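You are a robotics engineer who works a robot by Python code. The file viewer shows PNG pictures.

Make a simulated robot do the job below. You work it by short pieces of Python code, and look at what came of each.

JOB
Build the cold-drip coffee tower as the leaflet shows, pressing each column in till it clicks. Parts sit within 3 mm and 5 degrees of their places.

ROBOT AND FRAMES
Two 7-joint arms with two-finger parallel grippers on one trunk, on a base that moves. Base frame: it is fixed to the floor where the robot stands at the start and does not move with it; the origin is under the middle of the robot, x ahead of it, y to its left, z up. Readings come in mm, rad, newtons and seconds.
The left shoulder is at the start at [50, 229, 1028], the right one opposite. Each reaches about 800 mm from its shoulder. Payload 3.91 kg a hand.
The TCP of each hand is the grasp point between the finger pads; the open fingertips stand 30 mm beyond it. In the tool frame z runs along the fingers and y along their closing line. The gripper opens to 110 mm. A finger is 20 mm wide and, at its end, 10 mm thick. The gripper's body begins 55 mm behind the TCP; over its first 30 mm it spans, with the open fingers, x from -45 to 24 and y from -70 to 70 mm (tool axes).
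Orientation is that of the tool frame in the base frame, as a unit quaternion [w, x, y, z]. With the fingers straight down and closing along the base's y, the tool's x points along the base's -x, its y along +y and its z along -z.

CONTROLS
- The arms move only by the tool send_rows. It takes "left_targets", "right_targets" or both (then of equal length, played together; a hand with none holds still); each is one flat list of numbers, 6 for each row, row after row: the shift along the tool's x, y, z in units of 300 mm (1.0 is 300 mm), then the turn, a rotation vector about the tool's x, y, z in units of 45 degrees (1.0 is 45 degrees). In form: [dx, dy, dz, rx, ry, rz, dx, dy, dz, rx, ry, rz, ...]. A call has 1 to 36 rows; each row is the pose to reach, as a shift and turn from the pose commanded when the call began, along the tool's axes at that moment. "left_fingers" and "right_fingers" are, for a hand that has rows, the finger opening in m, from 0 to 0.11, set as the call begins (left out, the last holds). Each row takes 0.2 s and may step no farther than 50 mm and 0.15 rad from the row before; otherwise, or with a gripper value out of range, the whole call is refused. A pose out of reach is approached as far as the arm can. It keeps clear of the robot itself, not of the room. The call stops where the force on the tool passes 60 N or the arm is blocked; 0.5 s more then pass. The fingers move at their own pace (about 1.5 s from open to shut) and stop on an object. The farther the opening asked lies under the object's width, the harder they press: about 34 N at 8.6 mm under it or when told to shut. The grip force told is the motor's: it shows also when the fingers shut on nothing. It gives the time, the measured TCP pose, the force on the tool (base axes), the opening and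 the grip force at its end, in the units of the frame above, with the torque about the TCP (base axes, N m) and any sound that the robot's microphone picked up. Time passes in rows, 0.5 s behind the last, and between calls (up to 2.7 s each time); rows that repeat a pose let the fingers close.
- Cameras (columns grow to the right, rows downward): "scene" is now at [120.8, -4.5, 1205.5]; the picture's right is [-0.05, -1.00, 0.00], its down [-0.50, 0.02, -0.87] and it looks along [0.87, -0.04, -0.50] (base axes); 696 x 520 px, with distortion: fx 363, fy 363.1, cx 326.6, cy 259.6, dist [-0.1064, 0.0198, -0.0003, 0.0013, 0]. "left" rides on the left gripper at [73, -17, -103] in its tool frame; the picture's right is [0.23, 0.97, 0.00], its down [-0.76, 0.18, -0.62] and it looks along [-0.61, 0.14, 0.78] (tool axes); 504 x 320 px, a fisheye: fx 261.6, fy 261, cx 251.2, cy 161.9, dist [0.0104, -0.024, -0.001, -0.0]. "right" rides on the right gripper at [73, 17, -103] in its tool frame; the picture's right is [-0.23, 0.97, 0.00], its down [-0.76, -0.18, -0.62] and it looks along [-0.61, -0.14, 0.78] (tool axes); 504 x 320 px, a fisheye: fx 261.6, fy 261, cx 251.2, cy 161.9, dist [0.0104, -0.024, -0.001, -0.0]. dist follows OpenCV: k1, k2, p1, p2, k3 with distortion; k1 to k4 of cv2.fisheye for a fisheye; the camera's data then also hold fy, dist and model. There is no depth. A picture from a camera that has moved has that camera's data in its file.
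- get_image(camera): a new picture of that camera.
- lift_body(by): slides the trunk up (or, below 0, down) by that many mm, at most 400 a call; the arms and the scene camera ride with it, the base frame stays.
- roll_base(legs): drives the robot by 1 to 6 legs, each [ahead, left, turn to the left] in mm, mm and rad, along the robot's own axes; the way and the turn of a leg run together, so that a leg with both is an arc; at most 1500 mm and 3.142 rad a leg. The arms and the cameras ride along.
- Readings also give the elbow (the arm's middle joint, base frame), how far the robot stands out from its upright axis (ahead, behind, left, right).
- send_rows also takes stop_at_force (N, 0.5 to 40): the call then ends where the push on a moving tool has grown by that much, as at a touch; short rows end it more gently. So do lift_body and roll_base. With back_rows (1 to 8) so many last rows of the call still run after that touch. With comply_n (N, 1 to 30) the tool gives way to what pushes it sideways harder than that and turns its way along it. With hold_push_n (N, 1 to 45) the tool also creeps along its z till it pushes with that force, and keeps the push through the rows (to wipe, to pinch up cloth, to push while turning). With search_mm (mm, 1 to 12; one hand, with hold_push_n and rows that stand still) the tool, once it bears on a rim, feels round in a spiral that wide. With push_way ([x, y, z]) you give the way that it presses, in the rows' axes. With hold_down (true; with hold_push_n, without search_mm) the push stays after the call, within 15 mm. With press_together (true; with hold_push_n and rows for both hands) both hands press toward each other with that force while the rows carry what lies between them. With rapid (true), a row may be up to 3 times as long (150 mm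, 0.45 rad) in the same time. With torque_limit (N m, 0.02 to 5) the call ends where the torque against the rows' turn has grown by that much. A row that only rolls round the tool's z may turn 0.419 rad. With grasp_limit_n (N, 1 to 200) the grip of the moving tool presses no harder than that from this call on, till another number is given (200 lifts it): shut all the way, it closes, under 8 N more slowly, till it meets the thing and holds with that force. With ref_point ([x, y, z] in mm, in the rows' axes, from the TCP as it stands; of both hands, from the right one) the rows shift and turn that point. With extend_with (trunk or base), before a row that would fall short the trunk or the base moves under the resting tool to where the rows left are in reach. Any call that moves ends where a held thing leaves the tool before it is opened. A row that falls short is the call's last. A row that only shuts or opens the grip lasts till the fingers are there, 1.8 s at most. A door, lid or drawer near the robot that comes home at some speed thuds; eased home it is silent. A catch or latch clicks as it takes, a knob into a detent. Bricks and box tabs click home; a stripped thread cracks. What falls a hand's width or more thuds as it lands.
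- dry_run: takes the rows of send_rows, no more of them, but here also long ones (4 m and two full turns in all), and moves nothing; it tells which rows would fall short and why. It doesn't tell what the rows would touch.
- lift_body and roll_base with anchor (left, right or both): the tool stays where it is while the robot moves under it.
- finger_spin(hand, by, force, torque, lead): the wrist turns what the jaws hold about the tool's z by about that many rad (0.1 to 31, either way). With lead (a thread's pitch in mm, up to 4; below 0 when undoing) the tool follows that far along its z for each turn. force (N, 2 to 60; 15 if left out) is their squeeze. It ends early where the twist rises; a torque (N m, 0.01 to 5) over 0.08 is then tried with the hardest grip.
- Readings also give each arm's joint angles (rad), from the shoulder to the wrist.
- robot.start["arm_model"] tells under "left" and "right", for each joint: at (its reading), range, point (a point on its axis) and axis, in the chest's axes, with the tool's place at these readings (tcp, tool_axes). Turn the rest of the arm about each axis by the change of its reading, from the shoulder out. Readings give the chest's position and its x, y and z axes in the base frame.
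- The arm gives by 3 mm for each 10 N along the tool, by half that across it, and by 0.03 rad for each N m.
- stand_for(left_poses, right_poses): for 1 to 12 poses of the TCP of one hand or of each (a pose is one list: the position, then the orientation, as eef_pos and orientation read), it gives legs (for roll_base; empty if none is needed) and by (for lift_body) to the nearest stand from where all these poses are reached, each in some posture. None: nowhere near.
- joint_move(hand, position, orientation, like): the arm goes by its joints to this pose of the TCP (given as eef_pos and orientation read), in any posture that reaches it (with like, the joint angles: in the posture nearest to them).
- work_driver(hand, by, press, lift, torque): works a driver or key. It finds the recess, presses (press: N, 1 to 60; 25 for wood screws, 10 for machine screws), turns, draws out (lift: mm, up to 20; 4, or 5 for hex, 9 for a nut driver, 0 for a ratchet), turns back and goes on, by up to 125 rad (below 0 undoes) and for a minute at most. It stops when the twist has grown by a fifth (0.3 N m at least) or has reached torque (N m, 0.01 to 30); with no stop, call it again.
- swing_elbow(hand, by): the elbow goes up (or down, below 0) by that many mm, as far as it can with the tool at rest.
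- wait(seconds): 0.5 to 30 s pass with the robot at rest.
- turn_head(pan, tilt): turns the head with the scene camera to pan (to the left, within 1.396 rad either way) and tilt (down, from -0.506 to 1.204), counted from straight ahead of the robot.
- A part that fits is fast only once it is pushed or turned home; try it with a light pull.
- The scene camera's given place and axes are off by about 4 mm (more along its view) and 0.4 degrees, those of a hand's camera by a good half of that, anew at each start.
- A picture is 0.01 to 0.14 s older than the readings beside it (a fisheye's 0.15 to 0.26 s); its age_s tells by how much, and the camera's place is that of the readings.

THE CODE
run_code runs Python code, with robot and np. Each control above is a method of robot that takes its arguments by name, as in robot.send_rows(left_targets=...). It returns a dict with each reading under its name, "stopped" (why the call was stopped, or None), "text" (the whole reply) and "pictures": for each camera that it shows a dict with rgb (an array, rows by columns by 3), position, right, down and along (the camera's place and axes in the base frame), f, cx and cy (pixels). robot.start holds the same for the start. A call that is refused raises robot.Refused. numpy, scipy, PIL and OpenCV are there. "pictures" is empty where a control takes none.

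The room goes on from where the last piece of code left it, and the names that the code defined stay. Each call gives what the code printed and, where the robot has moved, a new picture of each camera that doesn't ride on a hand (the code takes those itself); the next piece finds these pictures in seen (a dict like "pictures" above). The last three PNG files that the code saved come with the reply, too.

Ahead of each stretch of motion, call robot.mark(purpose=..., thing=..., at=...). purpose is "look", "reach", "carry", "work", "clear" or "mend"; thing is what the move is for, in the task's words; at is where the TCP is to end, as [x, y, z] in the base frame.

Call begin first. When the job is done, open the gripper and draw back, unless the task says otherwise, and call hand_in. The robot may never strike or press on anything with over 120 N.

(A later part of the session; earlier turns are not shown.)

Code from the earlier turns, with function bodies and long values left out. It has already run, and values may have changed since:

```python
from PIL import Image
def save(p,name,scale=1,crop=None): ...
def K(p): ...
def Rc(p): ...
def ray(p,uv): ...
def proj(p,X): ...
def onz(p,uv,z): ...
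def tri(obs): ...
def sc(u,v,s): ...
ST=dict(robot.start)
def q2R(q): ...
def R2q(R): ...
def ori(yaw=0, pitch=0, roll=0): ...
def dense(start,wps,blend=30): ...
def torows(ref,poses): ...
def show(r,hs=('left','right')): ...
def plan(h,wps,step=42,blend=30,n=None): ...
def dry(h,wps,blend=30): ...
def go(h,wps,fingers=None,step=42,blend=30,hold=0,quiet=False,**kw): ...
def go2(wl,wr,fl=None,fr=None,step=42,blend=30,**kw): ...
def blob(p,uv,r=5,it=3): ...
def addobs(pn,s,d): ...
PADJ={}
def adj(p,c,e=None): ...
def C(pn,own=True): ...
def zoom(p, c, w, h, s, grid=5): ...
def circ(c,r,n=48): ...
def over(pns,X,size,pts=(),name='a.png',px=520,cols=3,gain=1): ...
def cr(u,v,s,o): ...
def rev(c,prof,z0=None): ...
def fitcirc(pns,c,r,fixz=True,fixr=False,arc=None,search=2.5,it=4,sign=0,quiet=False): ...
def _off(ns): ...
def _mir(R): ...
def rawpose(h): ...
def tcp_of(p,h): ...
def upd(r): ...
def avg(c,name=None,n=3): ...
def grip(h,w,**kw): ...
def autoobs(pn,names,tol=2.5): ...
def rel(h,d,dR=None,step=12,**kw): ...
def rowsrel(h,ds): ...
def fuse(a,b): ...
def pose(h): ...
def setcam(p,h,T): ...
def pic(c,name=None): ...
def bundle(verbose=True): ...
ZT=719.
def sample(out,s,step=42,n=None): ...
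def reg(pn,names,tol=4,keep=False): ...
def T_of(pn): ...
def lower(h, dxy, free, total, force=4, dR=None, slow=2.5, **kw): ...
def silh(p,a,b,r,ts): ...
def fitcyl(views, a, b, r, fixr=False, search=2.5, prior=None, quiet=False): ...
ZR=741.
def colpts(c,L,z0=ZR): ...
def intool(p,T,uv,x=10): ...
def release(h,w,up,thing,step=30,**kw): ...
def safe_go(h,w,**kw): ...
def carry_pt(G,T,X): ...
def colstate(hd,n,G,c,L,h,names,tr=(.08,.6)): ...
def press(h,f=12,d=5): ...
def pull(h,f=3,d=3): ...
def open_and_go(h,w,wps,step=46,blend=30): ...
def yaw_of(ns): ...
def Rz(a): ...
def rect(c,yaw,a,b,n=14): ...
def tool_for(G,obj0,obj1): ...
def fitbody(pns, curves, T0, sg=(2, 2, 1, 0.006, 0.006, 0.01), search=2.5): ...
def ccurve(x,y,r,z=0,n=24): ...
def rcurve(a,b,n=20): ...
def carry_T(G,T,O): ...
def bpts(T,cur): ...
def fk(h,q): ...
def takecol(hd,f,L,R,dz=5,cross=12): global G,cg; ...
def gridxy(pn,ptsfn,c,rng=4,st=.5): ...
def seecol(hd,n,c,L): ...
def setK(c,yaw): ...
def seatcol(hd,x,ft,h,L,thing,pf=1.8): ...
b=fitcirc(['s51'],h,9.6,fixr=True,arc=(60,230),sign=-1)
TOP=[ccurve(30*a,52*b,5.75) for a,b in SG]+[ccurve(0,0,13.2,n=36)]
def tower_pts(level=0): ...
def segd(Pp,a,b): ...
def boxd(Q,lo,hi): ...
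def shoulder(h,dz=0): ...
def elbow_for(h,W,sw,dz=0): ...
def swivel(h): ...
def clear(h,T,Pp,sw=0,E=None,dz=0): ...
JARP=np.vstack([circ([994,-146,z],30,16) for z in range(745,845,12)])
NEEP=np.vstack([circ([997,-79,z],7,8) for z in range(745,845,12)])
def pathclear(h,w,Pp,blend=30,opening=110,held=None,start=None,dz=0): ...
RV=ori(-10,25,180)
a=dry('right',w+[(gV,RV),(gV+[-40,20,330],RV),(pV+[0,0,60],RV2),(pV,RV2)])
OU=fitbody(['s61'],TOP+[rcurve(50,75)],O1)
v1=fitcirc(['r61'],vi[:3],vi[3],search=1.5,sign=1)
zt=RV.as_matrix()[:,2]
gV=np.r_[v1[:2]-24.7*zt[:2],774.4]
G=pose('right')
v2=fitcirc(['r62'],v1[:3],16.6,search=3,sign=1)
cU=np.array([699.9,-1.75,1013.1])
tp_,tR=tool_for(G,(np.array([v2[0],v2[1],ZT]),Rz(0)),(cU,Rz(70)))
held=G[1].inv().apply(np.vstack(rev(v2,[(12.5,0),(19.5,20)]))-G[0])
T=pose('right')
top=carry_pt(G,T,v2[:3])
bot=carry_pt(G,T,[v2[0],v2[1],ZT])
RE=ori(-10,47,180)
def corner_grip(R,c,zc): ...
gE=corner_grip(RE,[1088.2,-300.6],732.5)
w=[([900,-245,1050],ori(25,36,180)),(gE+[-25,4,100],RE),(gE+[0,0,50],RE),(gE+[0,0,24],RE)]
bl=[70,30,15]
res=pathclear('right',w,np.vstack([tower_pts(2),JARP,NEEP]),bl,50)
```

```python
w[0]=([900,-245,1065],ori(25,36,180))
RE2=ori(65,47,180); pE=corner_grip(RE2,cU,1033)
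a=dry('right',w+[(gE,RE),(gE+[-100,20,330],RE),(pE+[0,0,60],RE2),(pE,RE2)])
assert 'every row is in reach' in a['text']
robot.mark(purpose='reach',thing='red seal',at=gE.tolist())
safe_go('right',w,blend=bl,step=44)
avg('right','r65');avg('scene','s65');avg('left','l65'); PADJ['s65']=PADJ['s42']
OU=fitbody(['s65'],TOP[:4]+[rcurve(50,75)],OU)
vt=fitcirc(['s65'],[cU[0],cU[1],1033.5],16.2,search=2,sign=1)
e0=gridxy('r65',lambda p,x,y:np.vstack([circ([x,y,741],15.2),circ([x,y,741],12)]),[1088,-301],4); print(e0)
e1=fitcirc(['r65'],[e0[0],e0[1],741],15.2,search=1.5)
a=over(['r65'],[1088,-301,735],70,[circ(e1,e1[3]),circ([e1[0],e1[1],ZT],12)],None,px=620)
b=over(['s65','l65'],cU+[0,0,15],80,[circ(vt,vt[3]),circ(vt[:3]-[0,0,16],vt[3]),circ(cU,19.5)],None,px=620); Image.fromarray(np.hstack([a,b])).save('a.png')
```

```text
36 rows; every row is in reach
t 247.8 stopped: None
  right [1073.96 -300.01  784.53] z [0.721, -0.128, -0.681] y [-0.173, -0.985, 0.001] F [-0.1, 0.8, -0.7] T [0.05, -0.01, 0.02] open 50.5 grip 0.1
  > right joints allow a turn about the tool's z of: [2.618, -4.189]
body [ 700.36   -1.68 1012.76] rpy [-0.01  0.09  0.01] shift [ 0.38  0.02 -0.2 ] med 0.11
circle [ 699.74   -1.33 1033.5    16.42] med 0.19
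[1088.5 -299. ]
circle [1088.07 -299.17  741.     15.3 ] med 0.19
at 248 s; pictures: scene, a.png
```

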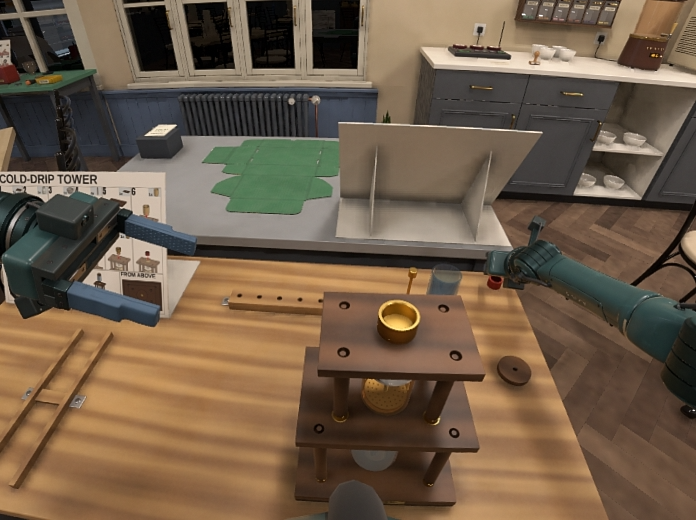

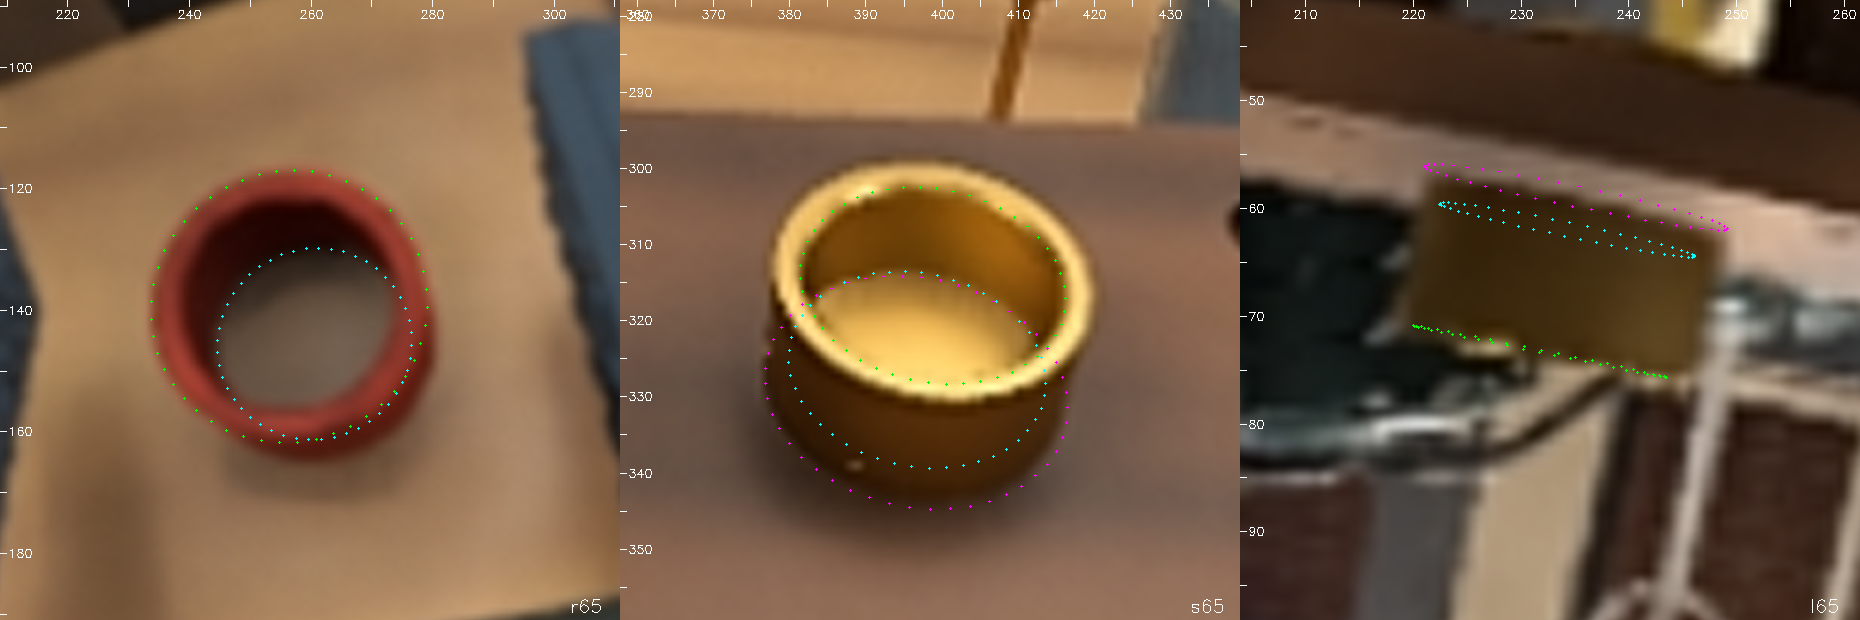

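```python
gE=corner_grip(RE,e1[:2],732.5)
go('right',[(gE,RE)],step=12)
grip('right',0,grasp_limit_n=12)
G=pose('right'); avg('right','r66'); avg('scene','s66'); PADJ['s66']=PADJ['s42']
e0=gridxy('r66',lambda p,x,y:np.vstack([circ([x,y,741],15.2),circ([x,y,741],12)]),e1[:2],4); print(e0)
e2=fitcirc(['r66'],[e0[0],e0[1],741],15.3,search=1.5)
over(['r66','s66'],[1088,-301,735],80,[circ(e2,e2[3]),circ([e2[0],e2[1],ZT],12)],'a.png',px=700);
```

```text
t 249.3 stopped: None
  right [1071.58 -295.46  760.02] z [0.721, -0.129, -0.681] y [-0.174, -0.985, 0.001] F [0.4, 0.1, 0.6] T [0.03, 0.0, 0.01] open 50.5 grip 0.0
  > right joints allow a turn about the tool's z of: [2.618, -4.189]
t 251.5 stopped: None
  right [1071.14 -295.4   760.72] z [0.721, -0.128, -0.681] y [-0.174, -0.985, 0.001] F [-0.4, -0.7, -0.2] T [0.02, 0.0, 0.01] open 30.0 grip 10.9
  > right joints allow a turn about the tool's z of: [2.618, -4.189]
[1088.57 -298.17]
circle [1088.83 -298.28  741.     14.99] med 0.17
at 252 s; pictures: scene, a.png
```

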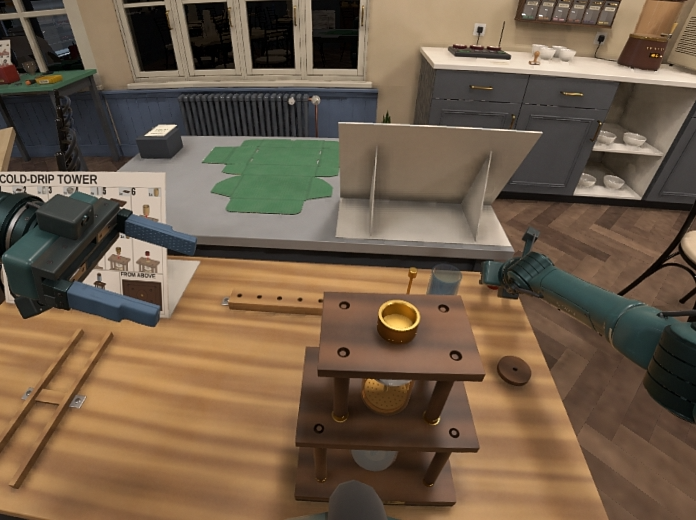

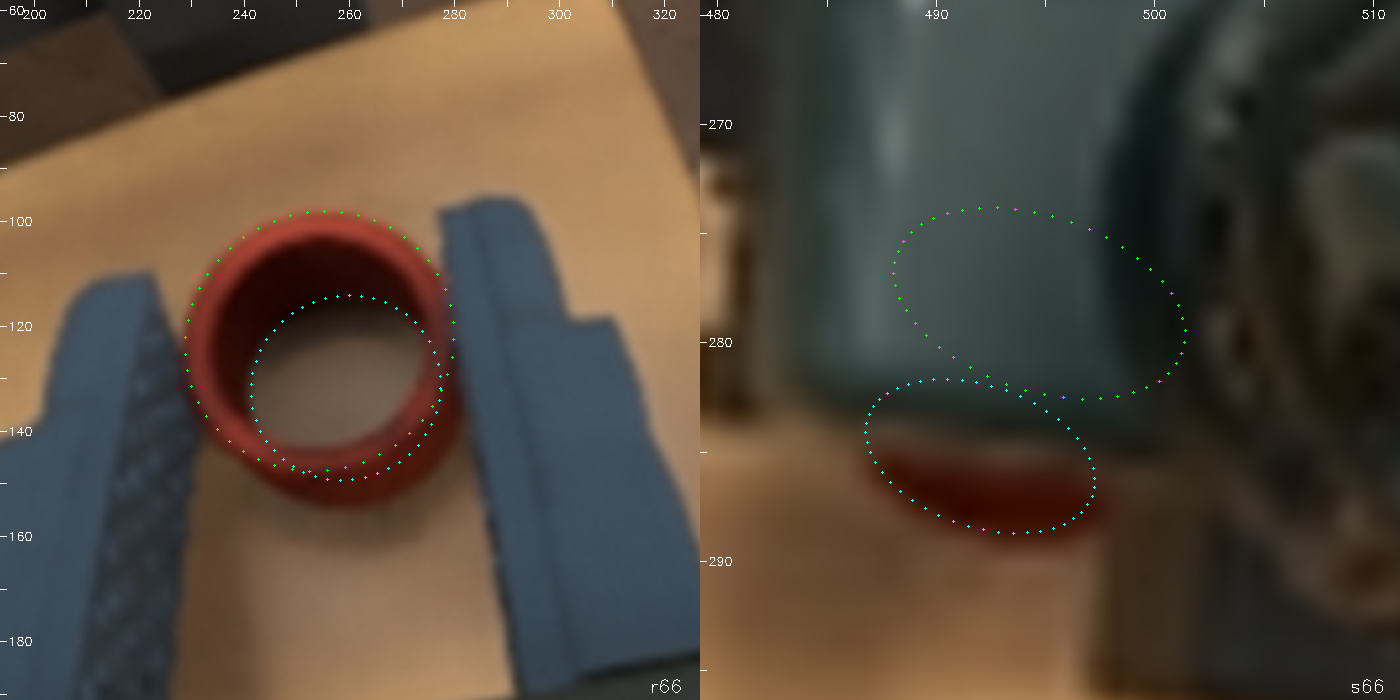

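```python
cV=np.array([699.9,-1.35,1033.5])
tp_,tR=tool_for(G,(np.array([e2[0],e2[1],ZT]),Rz(0)),(cV,Rz(75)))
held=G[1].inv().apply(np.vstack(rev(e2,[(15,0)]))-G[0])
w=[(G[0]+[0,0,45],G[1]),([900,-225,tp_[2]+10],Rz(30)*G[1]),(tp_+[0,0,42],tR),(tp_+[0,0,8],tR)]; bl=[22,70,16]
res=pathclear('right',w,np.vstack([tower_pts(2),JARP,NEEP]),bl,30,held)
assert min(res[k] for k in('fore','wrist','body','cam','fing'))>=15
robot.mark(purpose='carry',thing='red seal',at=(tp_-[0,0,15]).tolist())
safe_go('right',w,blend=bl,step=40)
avg('right','r67');avg('scene','s67');avg('left','l67'); PADJ['s67']=PADJ['s42']
T=pose('right'); top=carry_pt(G,T,e2[:3]); bot=carry_pt(G,T,[e2[0],e2[1],ZT]); print(top,bot)
Or=fitbody(['r67'],TOP[:4]+[rcurve(50,75)],(cU,Rz(0)),sg=(1,1,1,.002,.002,.003),search=3)
fitcirc(['r67'],top,e2[3],fixr=True); fitcirc(['s67'],top,15.2,fixr=True)
over(['r67','s67','l67'],cV+[0,0,10],90,[circ(top,15.2),circ(bot,15.2),circ(cV,16.3)],'a.png',px=620);
```

```text
{'reach': -590, 'upper': 144, 'fore': 71, 'wrist': 44, 'body': 32, 'cam': 104, 'fing': 21, 'held': 7}
t 256.1 stopped: None
  right [ 695.17  -18.46 1084.19] z [0.312, 0.663, -0.68] y [0.904, -0.427, -0.001] F [-0.5, -0.5, -0.1] T [-0.01, 0.01, 0.01] open 30.0 grip 9.7
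  > right joints allow a turn about the tool's z of: [2.618, -3.316]
[ 702.58   -2.1  1064.49] [ 702.55   -2.05 1042.49]
body [ 698.74   -1.58 1012.89] rpy [-0.13  0.02  0.03] shift [-1.16  0.17 -0.21] med 0.1
circle [ 702.58   -2.01 1064.49   14.99] med 0.16
circle [ 702.72   -2.04 1064.49   15.2 ] med 0.05
at 256 s; pictures: scene, a.png
```

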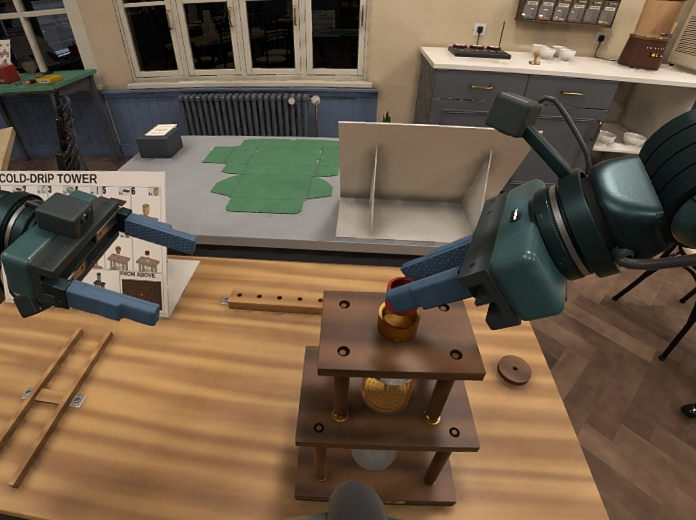

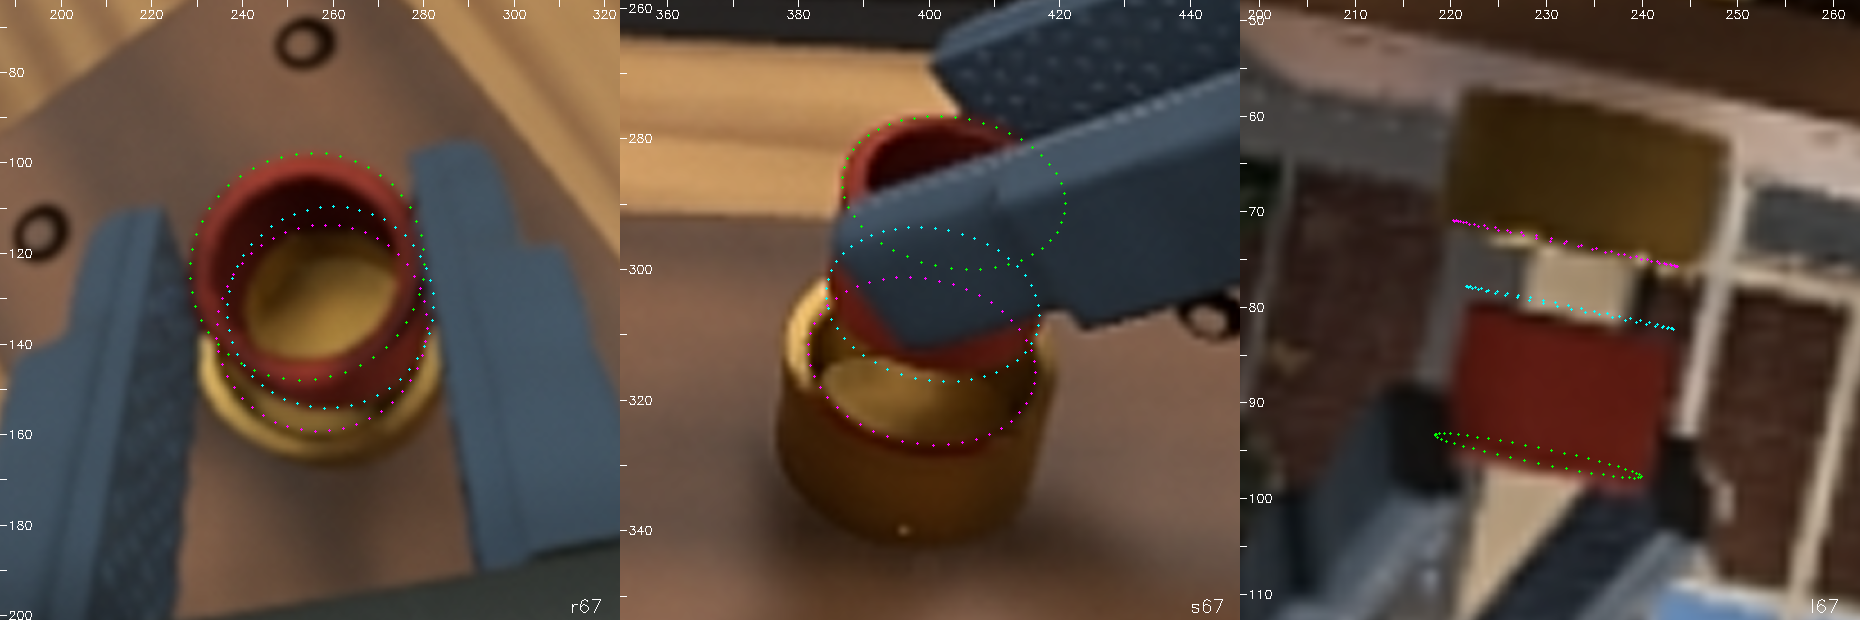

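```python
r=lower('right',[-3.3,0.8],7.5,28,2.5,slow=3)
avg('right','r68');avg('scene','s68');avg('left','l68'); PADJ['s68']=PADJ['s42']
T=pose('right'); top=carry_pt(G,T,e2[:3]); bot=carry_pt(G,T,[e2[0],e2[1],ZT]); print(top,bot)
over(['r68','s68','l68'],cV+[0,0,0],90,[circ(top,15.2),circ(cV,19.5)],'a.png',px=620);
```

```text
t 257.7 stopped: stopped in row 5 (right hand): the force on the tool changed by as much as was asked; the commanded pose now lies on the row's line, as far along as the tool got
  right [ 691.38  -17.37 1073.11] z [0.313, 0.664, -0.679] y [0.904, -0.427, -0.002] F [0.6, 0.4, 0.3] T [-0.02, -0.01, 0.01] open 30.0 grip 10.2
  > right joints allow a turn about the tool's z of: [2.618, -3.316]
  > stopped in row 5 (right hand): the force on the tool changed by as much as was asked; the commanded pose now lies on the row's line, as far along as the tool got
  moved [ -3.8    1.08 -11.08]
[ 698.79   -0.99 1053.43] [ 698.75   -0.92 1031.43]
at 258 s; pictures: scene, a.png
```

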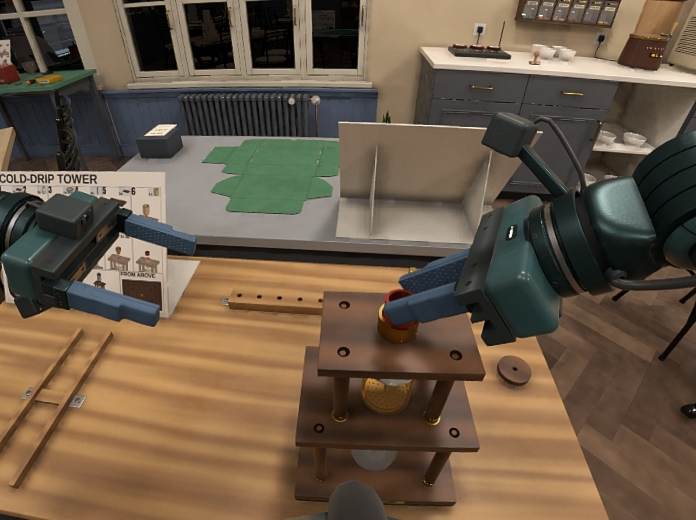

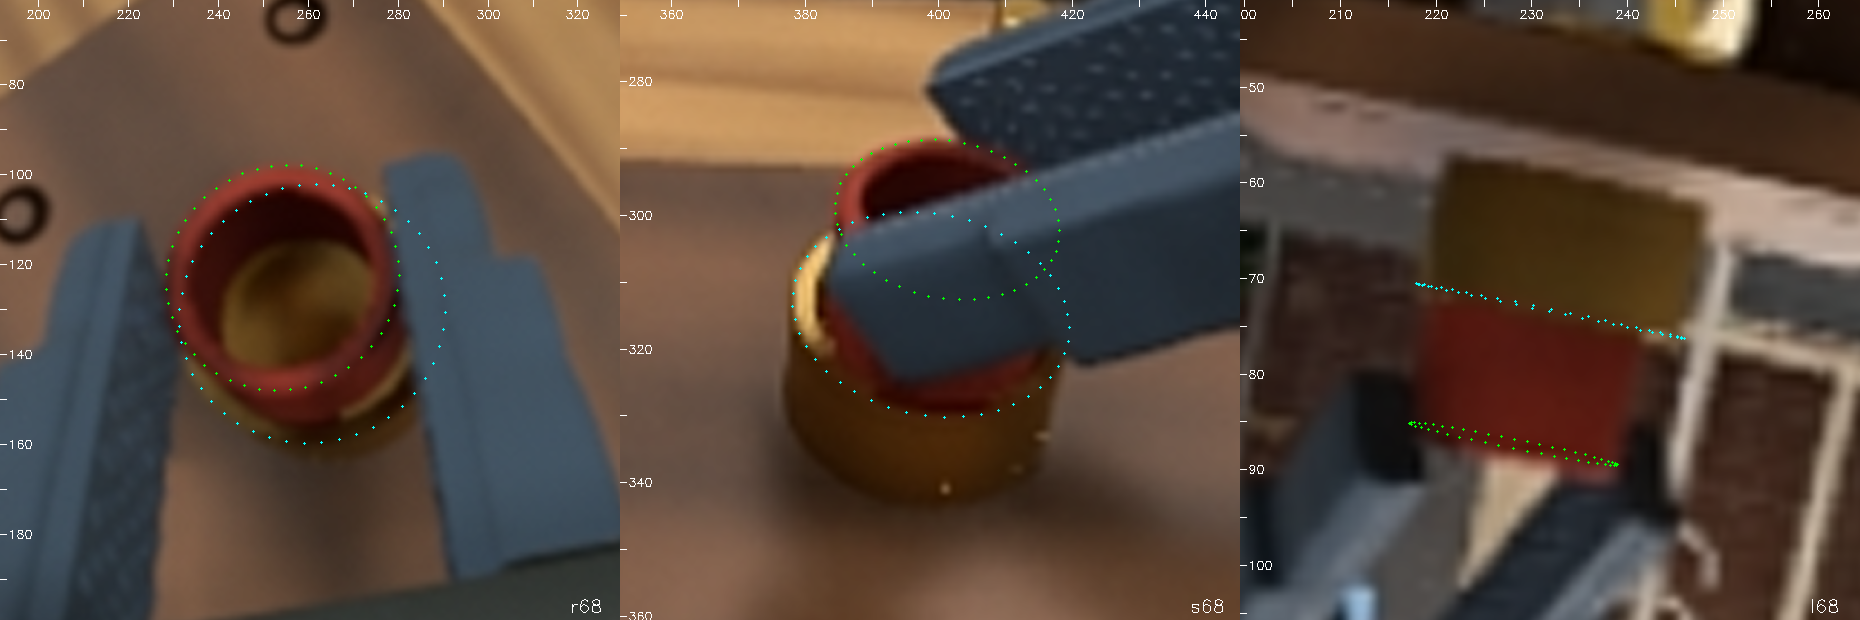

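```python
a=fitcirc(['s68'],[698.3,-1,1054.5],15.2,fixr=True,arc=(-20,110),search=1.5)
b=fitcirc(['r68'],[top[0],top[1],1053.5],15.0,fixr=True,search=1.5)
Or=fitbody(['r68'],TOP[:4]+[rcurve(50,75)],(cU,Rz(0)),sg=(1,1,1,.002,.002,.003),search=3)
p=C('l68')
def onplane_y(p,uv,y): d=ray(p,uv); return p['position']+d*(y-p['position'][1])/d[1]
x1=fitcyl({'l68':(.15,.85)},[698.3,-1.3,1034],[698.3,-1.3,1054],15.2,search=1.5,prior=.05)
x2=fitcyl({'l68':(.15,.85)},[699.9,-1.3,1014],[699.9,-1.3,1033],19.5,search=1.5,prior=.05)
```

```text
circle [ 697.48   -0.72 1054.5    15.2 ] med 0.18
circle [ 698.78   -0.96 1053.5    15.  ] med 0.17
body [ 699.73   -1.41 1012.78] rpy [-0.04  0.02  0.01] shift [-0.17  0.34 -0.32] med 0.1
cyl foot [698.55   6.01] top [699.13  -8.72] r 15.78 med 0.17
cyl foot [698.13  -9.12] top [703.25   7.33] r 19.61 med 0.17
at 258 s; pictures: none, as the robot has not moved
```

```python
p0=pose('right')[0]
r=upd(robot.send_rows(right_targets=rowsrel('right',[[.9,-.1,.5],[1.5,-.2,.3]]+[[1.5,-.2,-z] for z in(1.5,4,7,10,13,15.5,18)]),stop_at_force=2.5)); show(r,'right'); print(pose('right')[0]-p0)
avg('right','r69');avg('scene','s69');avg('left','l69'); PADJ['s69']=PADJ['s42']
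T=pose('right'); top=carry_pt(G,T,e2[:3]); bot=carry_pt(G,T,[e2[0],e2[1],ZT]); print(top,bot)
over(['r69','s69','l69'],cV+[0,0,0],90,[circ(top,15.2),circ(cV,19.5)],'a.png',px=620);
```

```text
t 259.1 stopped: stopped in row 4 (right hand): the force on the tool changed by as much as was asked; the commanded pose now lies on the row's line, as far along as the tool got
  right [ 693.03  -16.92 1072.81] z [0.313, 0.664, -0.68] y [0.904, -0.427, -0.001] F [-0.7, 0.2, 0.1] T [-0.01, -0.01, 0.03] open 29.6 grip 10.5
  > right joints allow a turn about the tool's z of: [2.618, -3.316]
  > stopped in row 4 (right hand): the force on the tool changed by as much as was asked; the commanded pose now lies on the row's line, as far along as the tool got
[ 1.65  0.45 -0.3 ]
[ 700.45   -0.55 1053.13] [ 700.43   -0.49 1031.13]
at 259 s; pictures: scene, a.png
```

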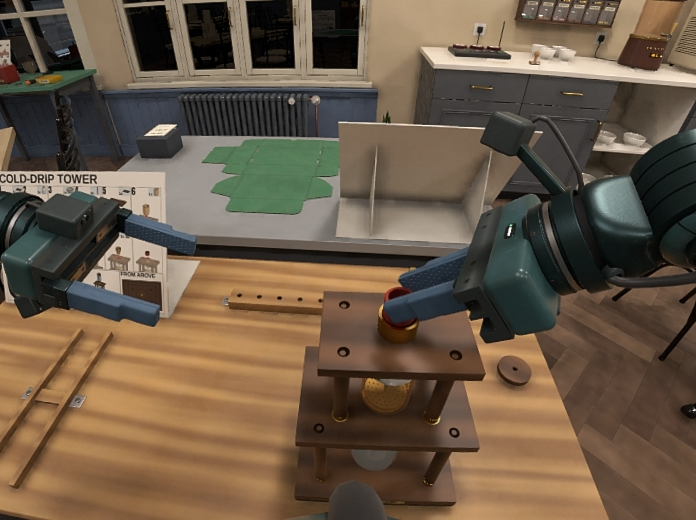

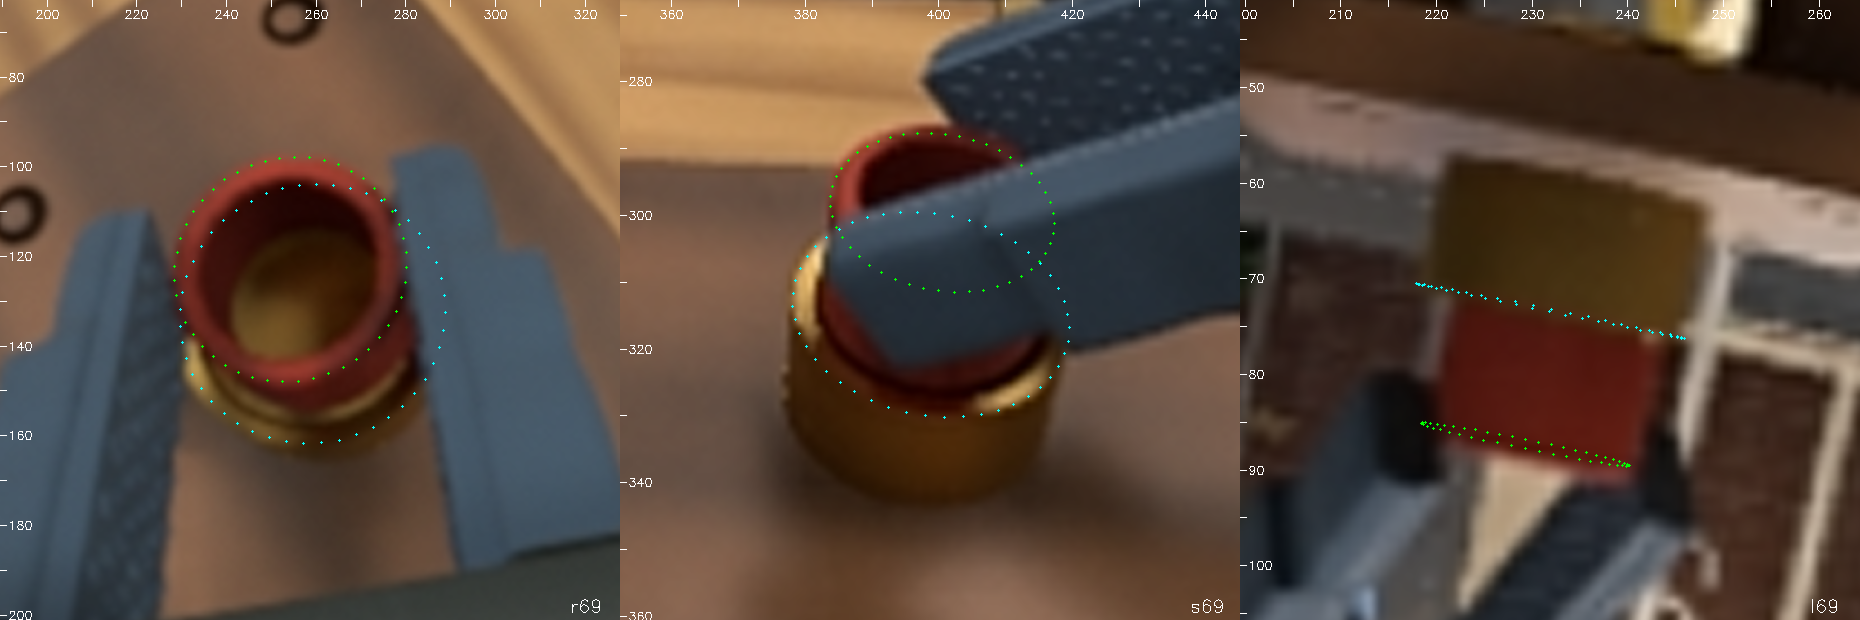

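```python
def slide_in(h,dxy,push=2.5,nslide=4,nhold=8):
    p0,R=pose(h); way=R.inv().apply([0,0,-1.])
    ds=[[dxy[0]*k/nslide,dxy[1]*k/nslide,0] for k in range(1,nslide+1)]; ds+=[ds[-1]]*nhold
    r=upd(robot.send_rows(**{h+'_targets':rowsrel(h,ds)},hold_push_n=push,push_way=[float(v) for v in way])); show(r,h); print('  moved',pose(h)[0]-p0); return r
slide_in('right',[-1.0,-.85])
avg('right','r70');avg('scene','s70');avg('left','l70'); PADJ['s70']=PADJ['s42']
T=pose('right'); top=carry_pt(G,T,e2[:3]); bot=carry_pt(G,T,[e2[0],e2[1],ZT]); print(top,bot)
over(['r70','s70','l70'],cV+[0,0,0],90,[circ(top,15.2),circ(cV,19.5)],'a.png',px=620);
```

```text
t 261.8 stopped: None
  right [ 691.74  -17.65 1064.33] z [0.311, 0.664, -0.68] y [0.905, -0.426, -0.002] F [0.3, -0.3, 0.0] T [0.0, 0.0, 0.0] open 29.6 grip 10.1
  > right joints allow a turn about the tool's z of: [2.618, -3.316]
  moved [-1.3  -0.74 -8.48]
[ 699.1    -1.27 1044.64] [ 699.05   -1.19 1022.64]
at 262 s; pictures: scene, a.png
```

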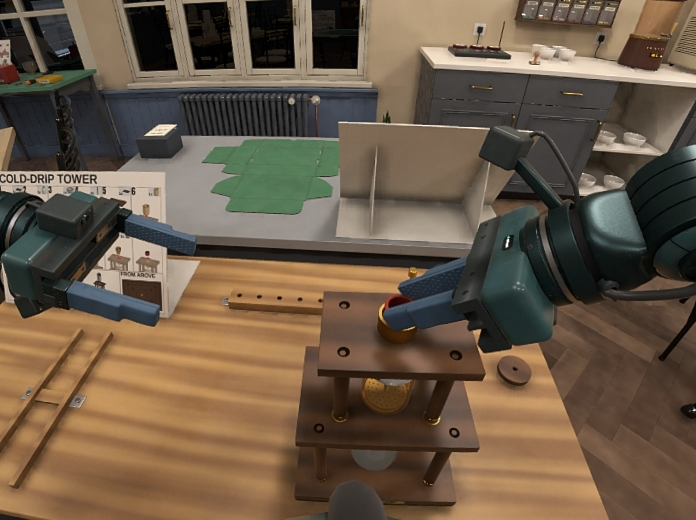

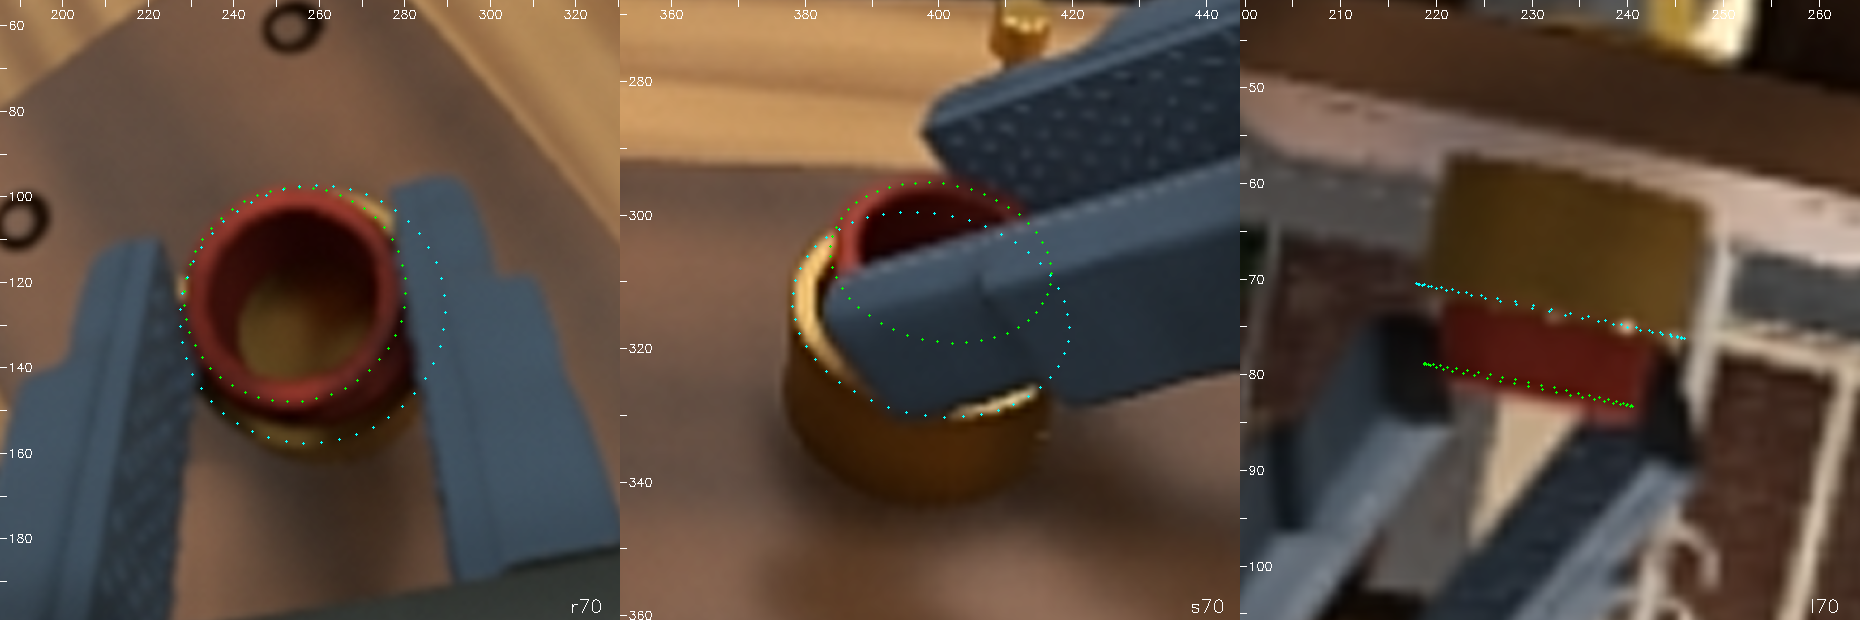

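```python
p0=pose('right')[0]
r=upd(robot.send_rows(right_targets=rowsrel('right',[[0,0,-z] for z in(1.5,3,4.5,6,7.5)]),stop_at_force=2)); show(r,'right'); print(pose('right')[0]-p0)
release('right',42,40,'red seal')
avg('scene','s71');avg('left','l71'); avg('right','r71'); PADJ['s71']=PADJ['s42']
over(['r71','s71','l71'],cV+[0,0,0],80,[circ(cV+[0,0,6],15.2),circ(cV,19.5)],'a.png',px=620)
ja=fitcirc(['s9','s42','r49','r53'],[995.5,-147.5,833],29.2,fixz=False,search=2.5)
over(['s9','s42','r49'],[995,-146,790],130,rev(ja,[(ja[3],ja[2]-ZT)])+rev([994.3,-146.5],[(11,22),(ja[3],36)]),'b.png',px=620);
```

```text
t 263.0 stopped: stopped in row 4 (right hand): the force on the tool changed by as much as was asked; the commanded pose now lies on the row's line, as far along as the tool got
  right [ 691.06  -16.35 1061.84] z [0.313, 0.664, -0.679] y [0.904, -0.427, -0.001] F [-0.3, 0.0, 0.4] T [0.03, -0.03, 0.0] open 29.6 grip 10.7
  > right joints allow a turn about the tool's z of: [2.618, -3.316]
  > stopped in row 4 (right hand): the force on the tool changed by as much as was asked; the commanded pose now lies on the row's line, as far along as the tool got
[-0.67  1.31 -2.49]
t 264.8 stopped: None
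  right [ 691.28  -18.59 1101.01] z [0.313, 0.663, -0.68] y [0.904, -0.427, -0.001] F [0.3, -0.3, 0.4] T [0.0, 0.03, 0.02] open 41.9 grip 0.1
  > right joints allow a turn about the tool's z of: [2.618, -3.316]
circle [ 992.68 -146.57  836.6    28.29] med 0.2
at 265 s; pictures: scene, a.png, b.png
```

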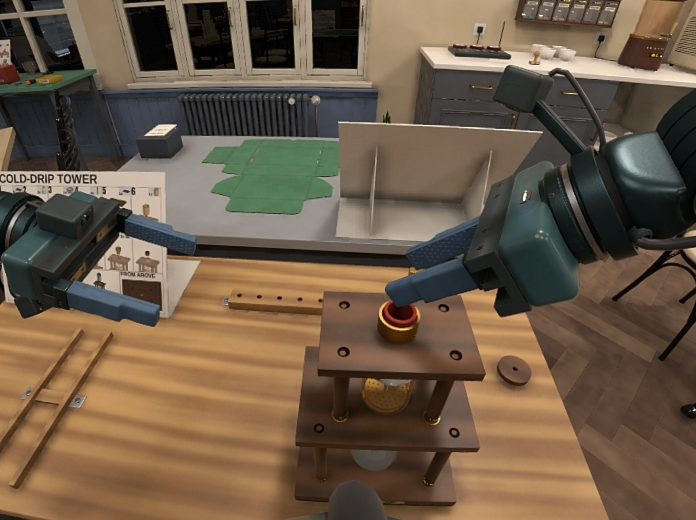

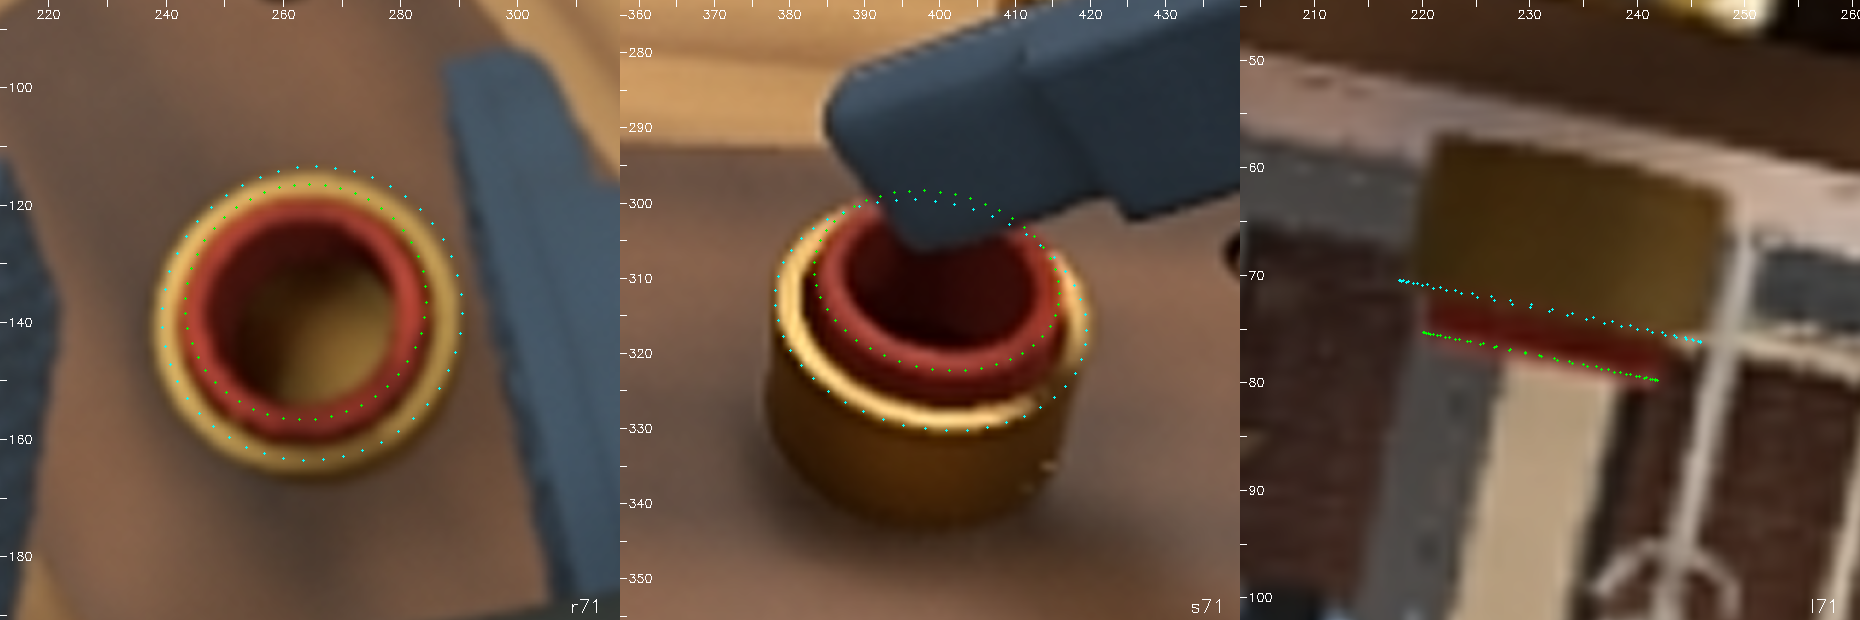

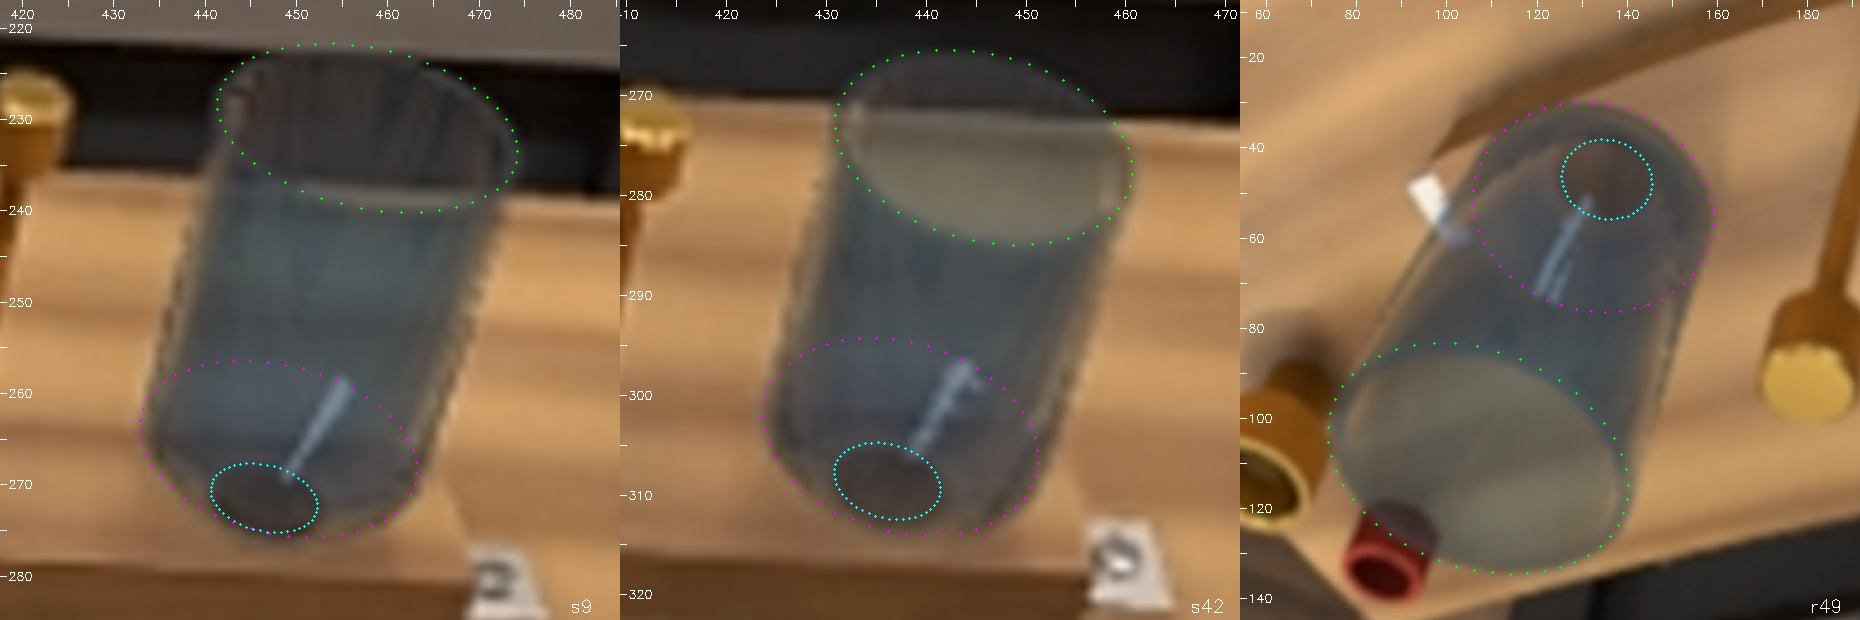

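```python
RJ=ori(30,30,180); zt=RJ.as_matrix()[:,2]; jc=np.array([993.5,-146.5])
gJ=np.r_[jc-10*zt[:2],820]
w=[([900,-170,1085],ori(40,36,180)),(gJ+[0,0,130],RJ),(gJ+[0,0,58],RJ)]; bl=[70,35]
res=pathclear('right',w+[(gJ,RJ)],np.vstack([tower_pts(2),NEEP]),bl+[0],76)
assert min(v for k,v in res.items() if k!='reach')>=8
RJ2=ori(65,30,180); pJ=np.r_[cV[:2]-10*RJ2.as_matrix()[:2,2],1118]
a=dry('right',w+[(gJ,RJ),(gJ+[-100,20,330],RJ),(pJ+[0,0,65],RJ2),(pJ,RJ2)])
assert 'every row is in reach' in a['text']
robot.mark(purpose='reach',thing='water jar',at=gJ.tolist())
safe_go('right',w,fingers=76,blend=bl,step=44)
avg('right','r72');avg('scene','s72');avg('left','l72'); PADJ['s72']=PADJ['s42']
OU=fitbody(['s72'],TOP[:4]+[rcurve(50,75)],OU)
se=fitcirc(['s72'],[699.9,-1.7,1039.5],12,search=2,sign=1)
j0=gridxy('r72',lambda p,x,y:circ([x,y,836],29),jc,4); print(j0)
j1=fitcirc(['r72'],[j0[0],j0[1],836],29,search=2,sign=1)
over(['r72'],[993,-146,800],120,[circ(j1,j1[3]),circ([j1[0],j1[1],ZR],11)],'a.png',px=900);
```

```text
{'reach': -526, 'upper': 172, 'fore': 134, 'wrist': 78, 'body': 52, 'cam': 93, 'fing': 12}
31 rows; every row is in reach
t 268.0 stopped: None
  right [ 988.96 -148.26  876.9 ] z [0.429, 0.251, -0.868] y [0.502, -0.865, -0.002] F [0.1, -0.8, 0.4] T [0.02, -0.03, 0.0] open 75.6 grip 0.1
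  > right joints allow a turn about the tool's z of: [2.967, -3.142]
body [ 700.19   -1.74 1012.84] rpy [0.02 0.09 0.03] shift [-0.17 -0.06  0.08] med 0.1
circle [ 699.85   -1.9  1039.5    12.07] med 0.11
[ 991.5 -147. ]
circle [ 991.43 -146.89  836.     28.15] med 0.07
at 268 s; pictures: scene, a.png
```

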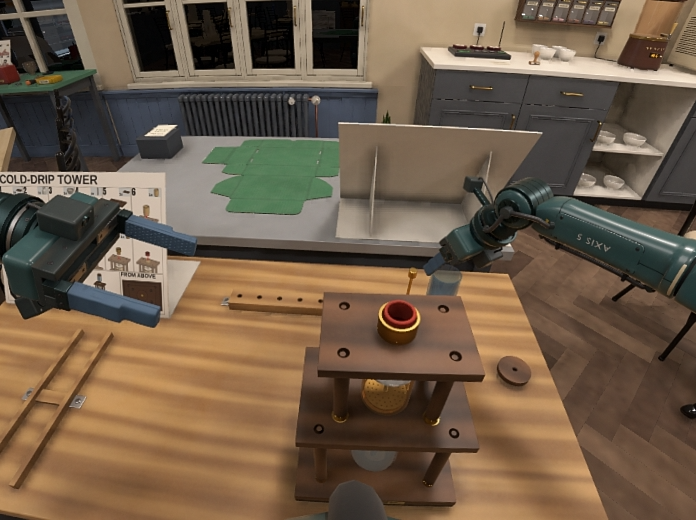

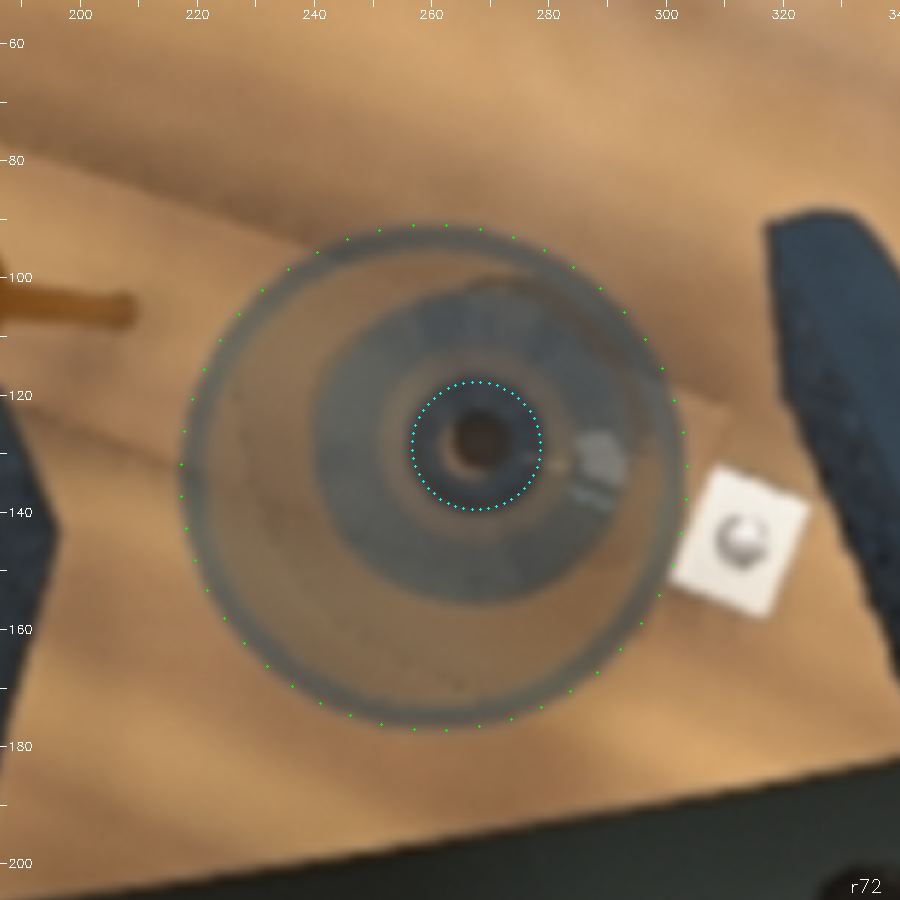

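```python
gJ=np.r_[j1[:2]-10*zt[:2],820]
go('right',[(gJ,RJ)],step=20)
grip('right',0,grasp_limit_n=18)
assert 52<ST['right_opening']<59
G=pose('right'); avg('right','r73')
j0=gridxy('r73',lambda p,x,y:np.vstack([circ([x,y,836],28.1),circ([x,y,836],25.4)]),j1[:2],3); j2=fitcirc(['r73'],[j0[0],j0[1],836],28.1,search=2,sign=1)
cE=np.array([699.85,-1.85,1039.5])
tp_,tR=tool_for(G,(np.array([j2[0],j2[1],ZR]),Rz(0)),(cE,Rz(35)))
held=G[1].inv().apply(np.vstack(rev(j2,[(11,1),(18,22),(28,36)]))-G[0])
w=[(G[0]+[0,0,65],G[1]),([880,-135,tp_[2]+40],Rz(12)*G[1]),(tp_+[0,0,62],tR),(tp_+[0,0,28],tR)]; bl=[25,70,16]
res=pathclear('right',w,np.vstack([tower_pts(2),NEEP]),bl,56,held)
assert min(res[k] for k in('fore','wrist','body','cam','fing'))>=15
robot.mark(purpose='carry',thing='water jar',at=tp_.tolist())
safe_go('right',w,blend=bl,step=40)
avg('right','r74');avg('scene','s74');avg('left','l74'); PADJ['s74']=PADJ['s42']
T=pose('right'); top=carry_pt(G,T,j2[:3]); sh=carry_pt(G,T,[j2[0],j2[1],ZR]); print(top,sh)
Or=fitbody(['r74'],TOP[:4]+[rcurve(50,75)],(cU,Rz(0)),sg=(1,1,1,.002,.002,.003),search=3)
over(['r74','s74','l74'],cE+[0,0,20],100,[circ(top,28.1),circ(sh,11,24),circ(sh-[0,0,18],11,24),circ(cE,12,24)],'a.png',px=620);
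```

```text
t 269.7 stopped: None
  right [ 988.26 -149.07  821.31] z [0.429, 0.252, -0.868] y [0.503, -0.864, -0.002] F [-0.2, -0.1, -0.1] T [-0.01, 0.05, 0.05] open 75.6 grip 0.0
  > right joints allow a turn about the tool's z of: [2.967, -3.142]
t 271.1 stopped: None
  right [ 988.2  -149.09  821.03] z [0.437, 0.252, -0.863] y [0.502, -0.865, 0.002] F [0.1, 0.3, 0.2] T [0.02, 0.01, -0.01] open 56.8 grip 16.7
  > right joints allow a turn about the tool's z of: [2.967, -3.142]
circle [ 991.66 -146.61  836.     28.63] med 0.03
{'reach': -525, 'upper': 174, 'fore': 133, 'wrist': 80, 'body': 56, 'cam': 96, 'fing': 17, 'held': 13}
t 275.1 stopped: None
  right [ 700.47   -3.71 1149.6 ] z [0.214, 0.456, -0.864] y [0.905, -0.426, -0.001] F [-0.1, 1.1, -1.4] T [-0.05, 0.02, -0.02] open 56.8 grip 16.6
  > right joints allow a turn about the tool's z of: [3.316, -3.491]
[ 701.94    0.3  1164.57] [ 701.68    0.3  1069.57]
body [ 699.67   -1.68 1011.34] rpy [-0.29 -0.36 -0.16] shift [-0.23  0.07 -1.76] med 0.1
at 275 s; pictures: scene, a.png
```

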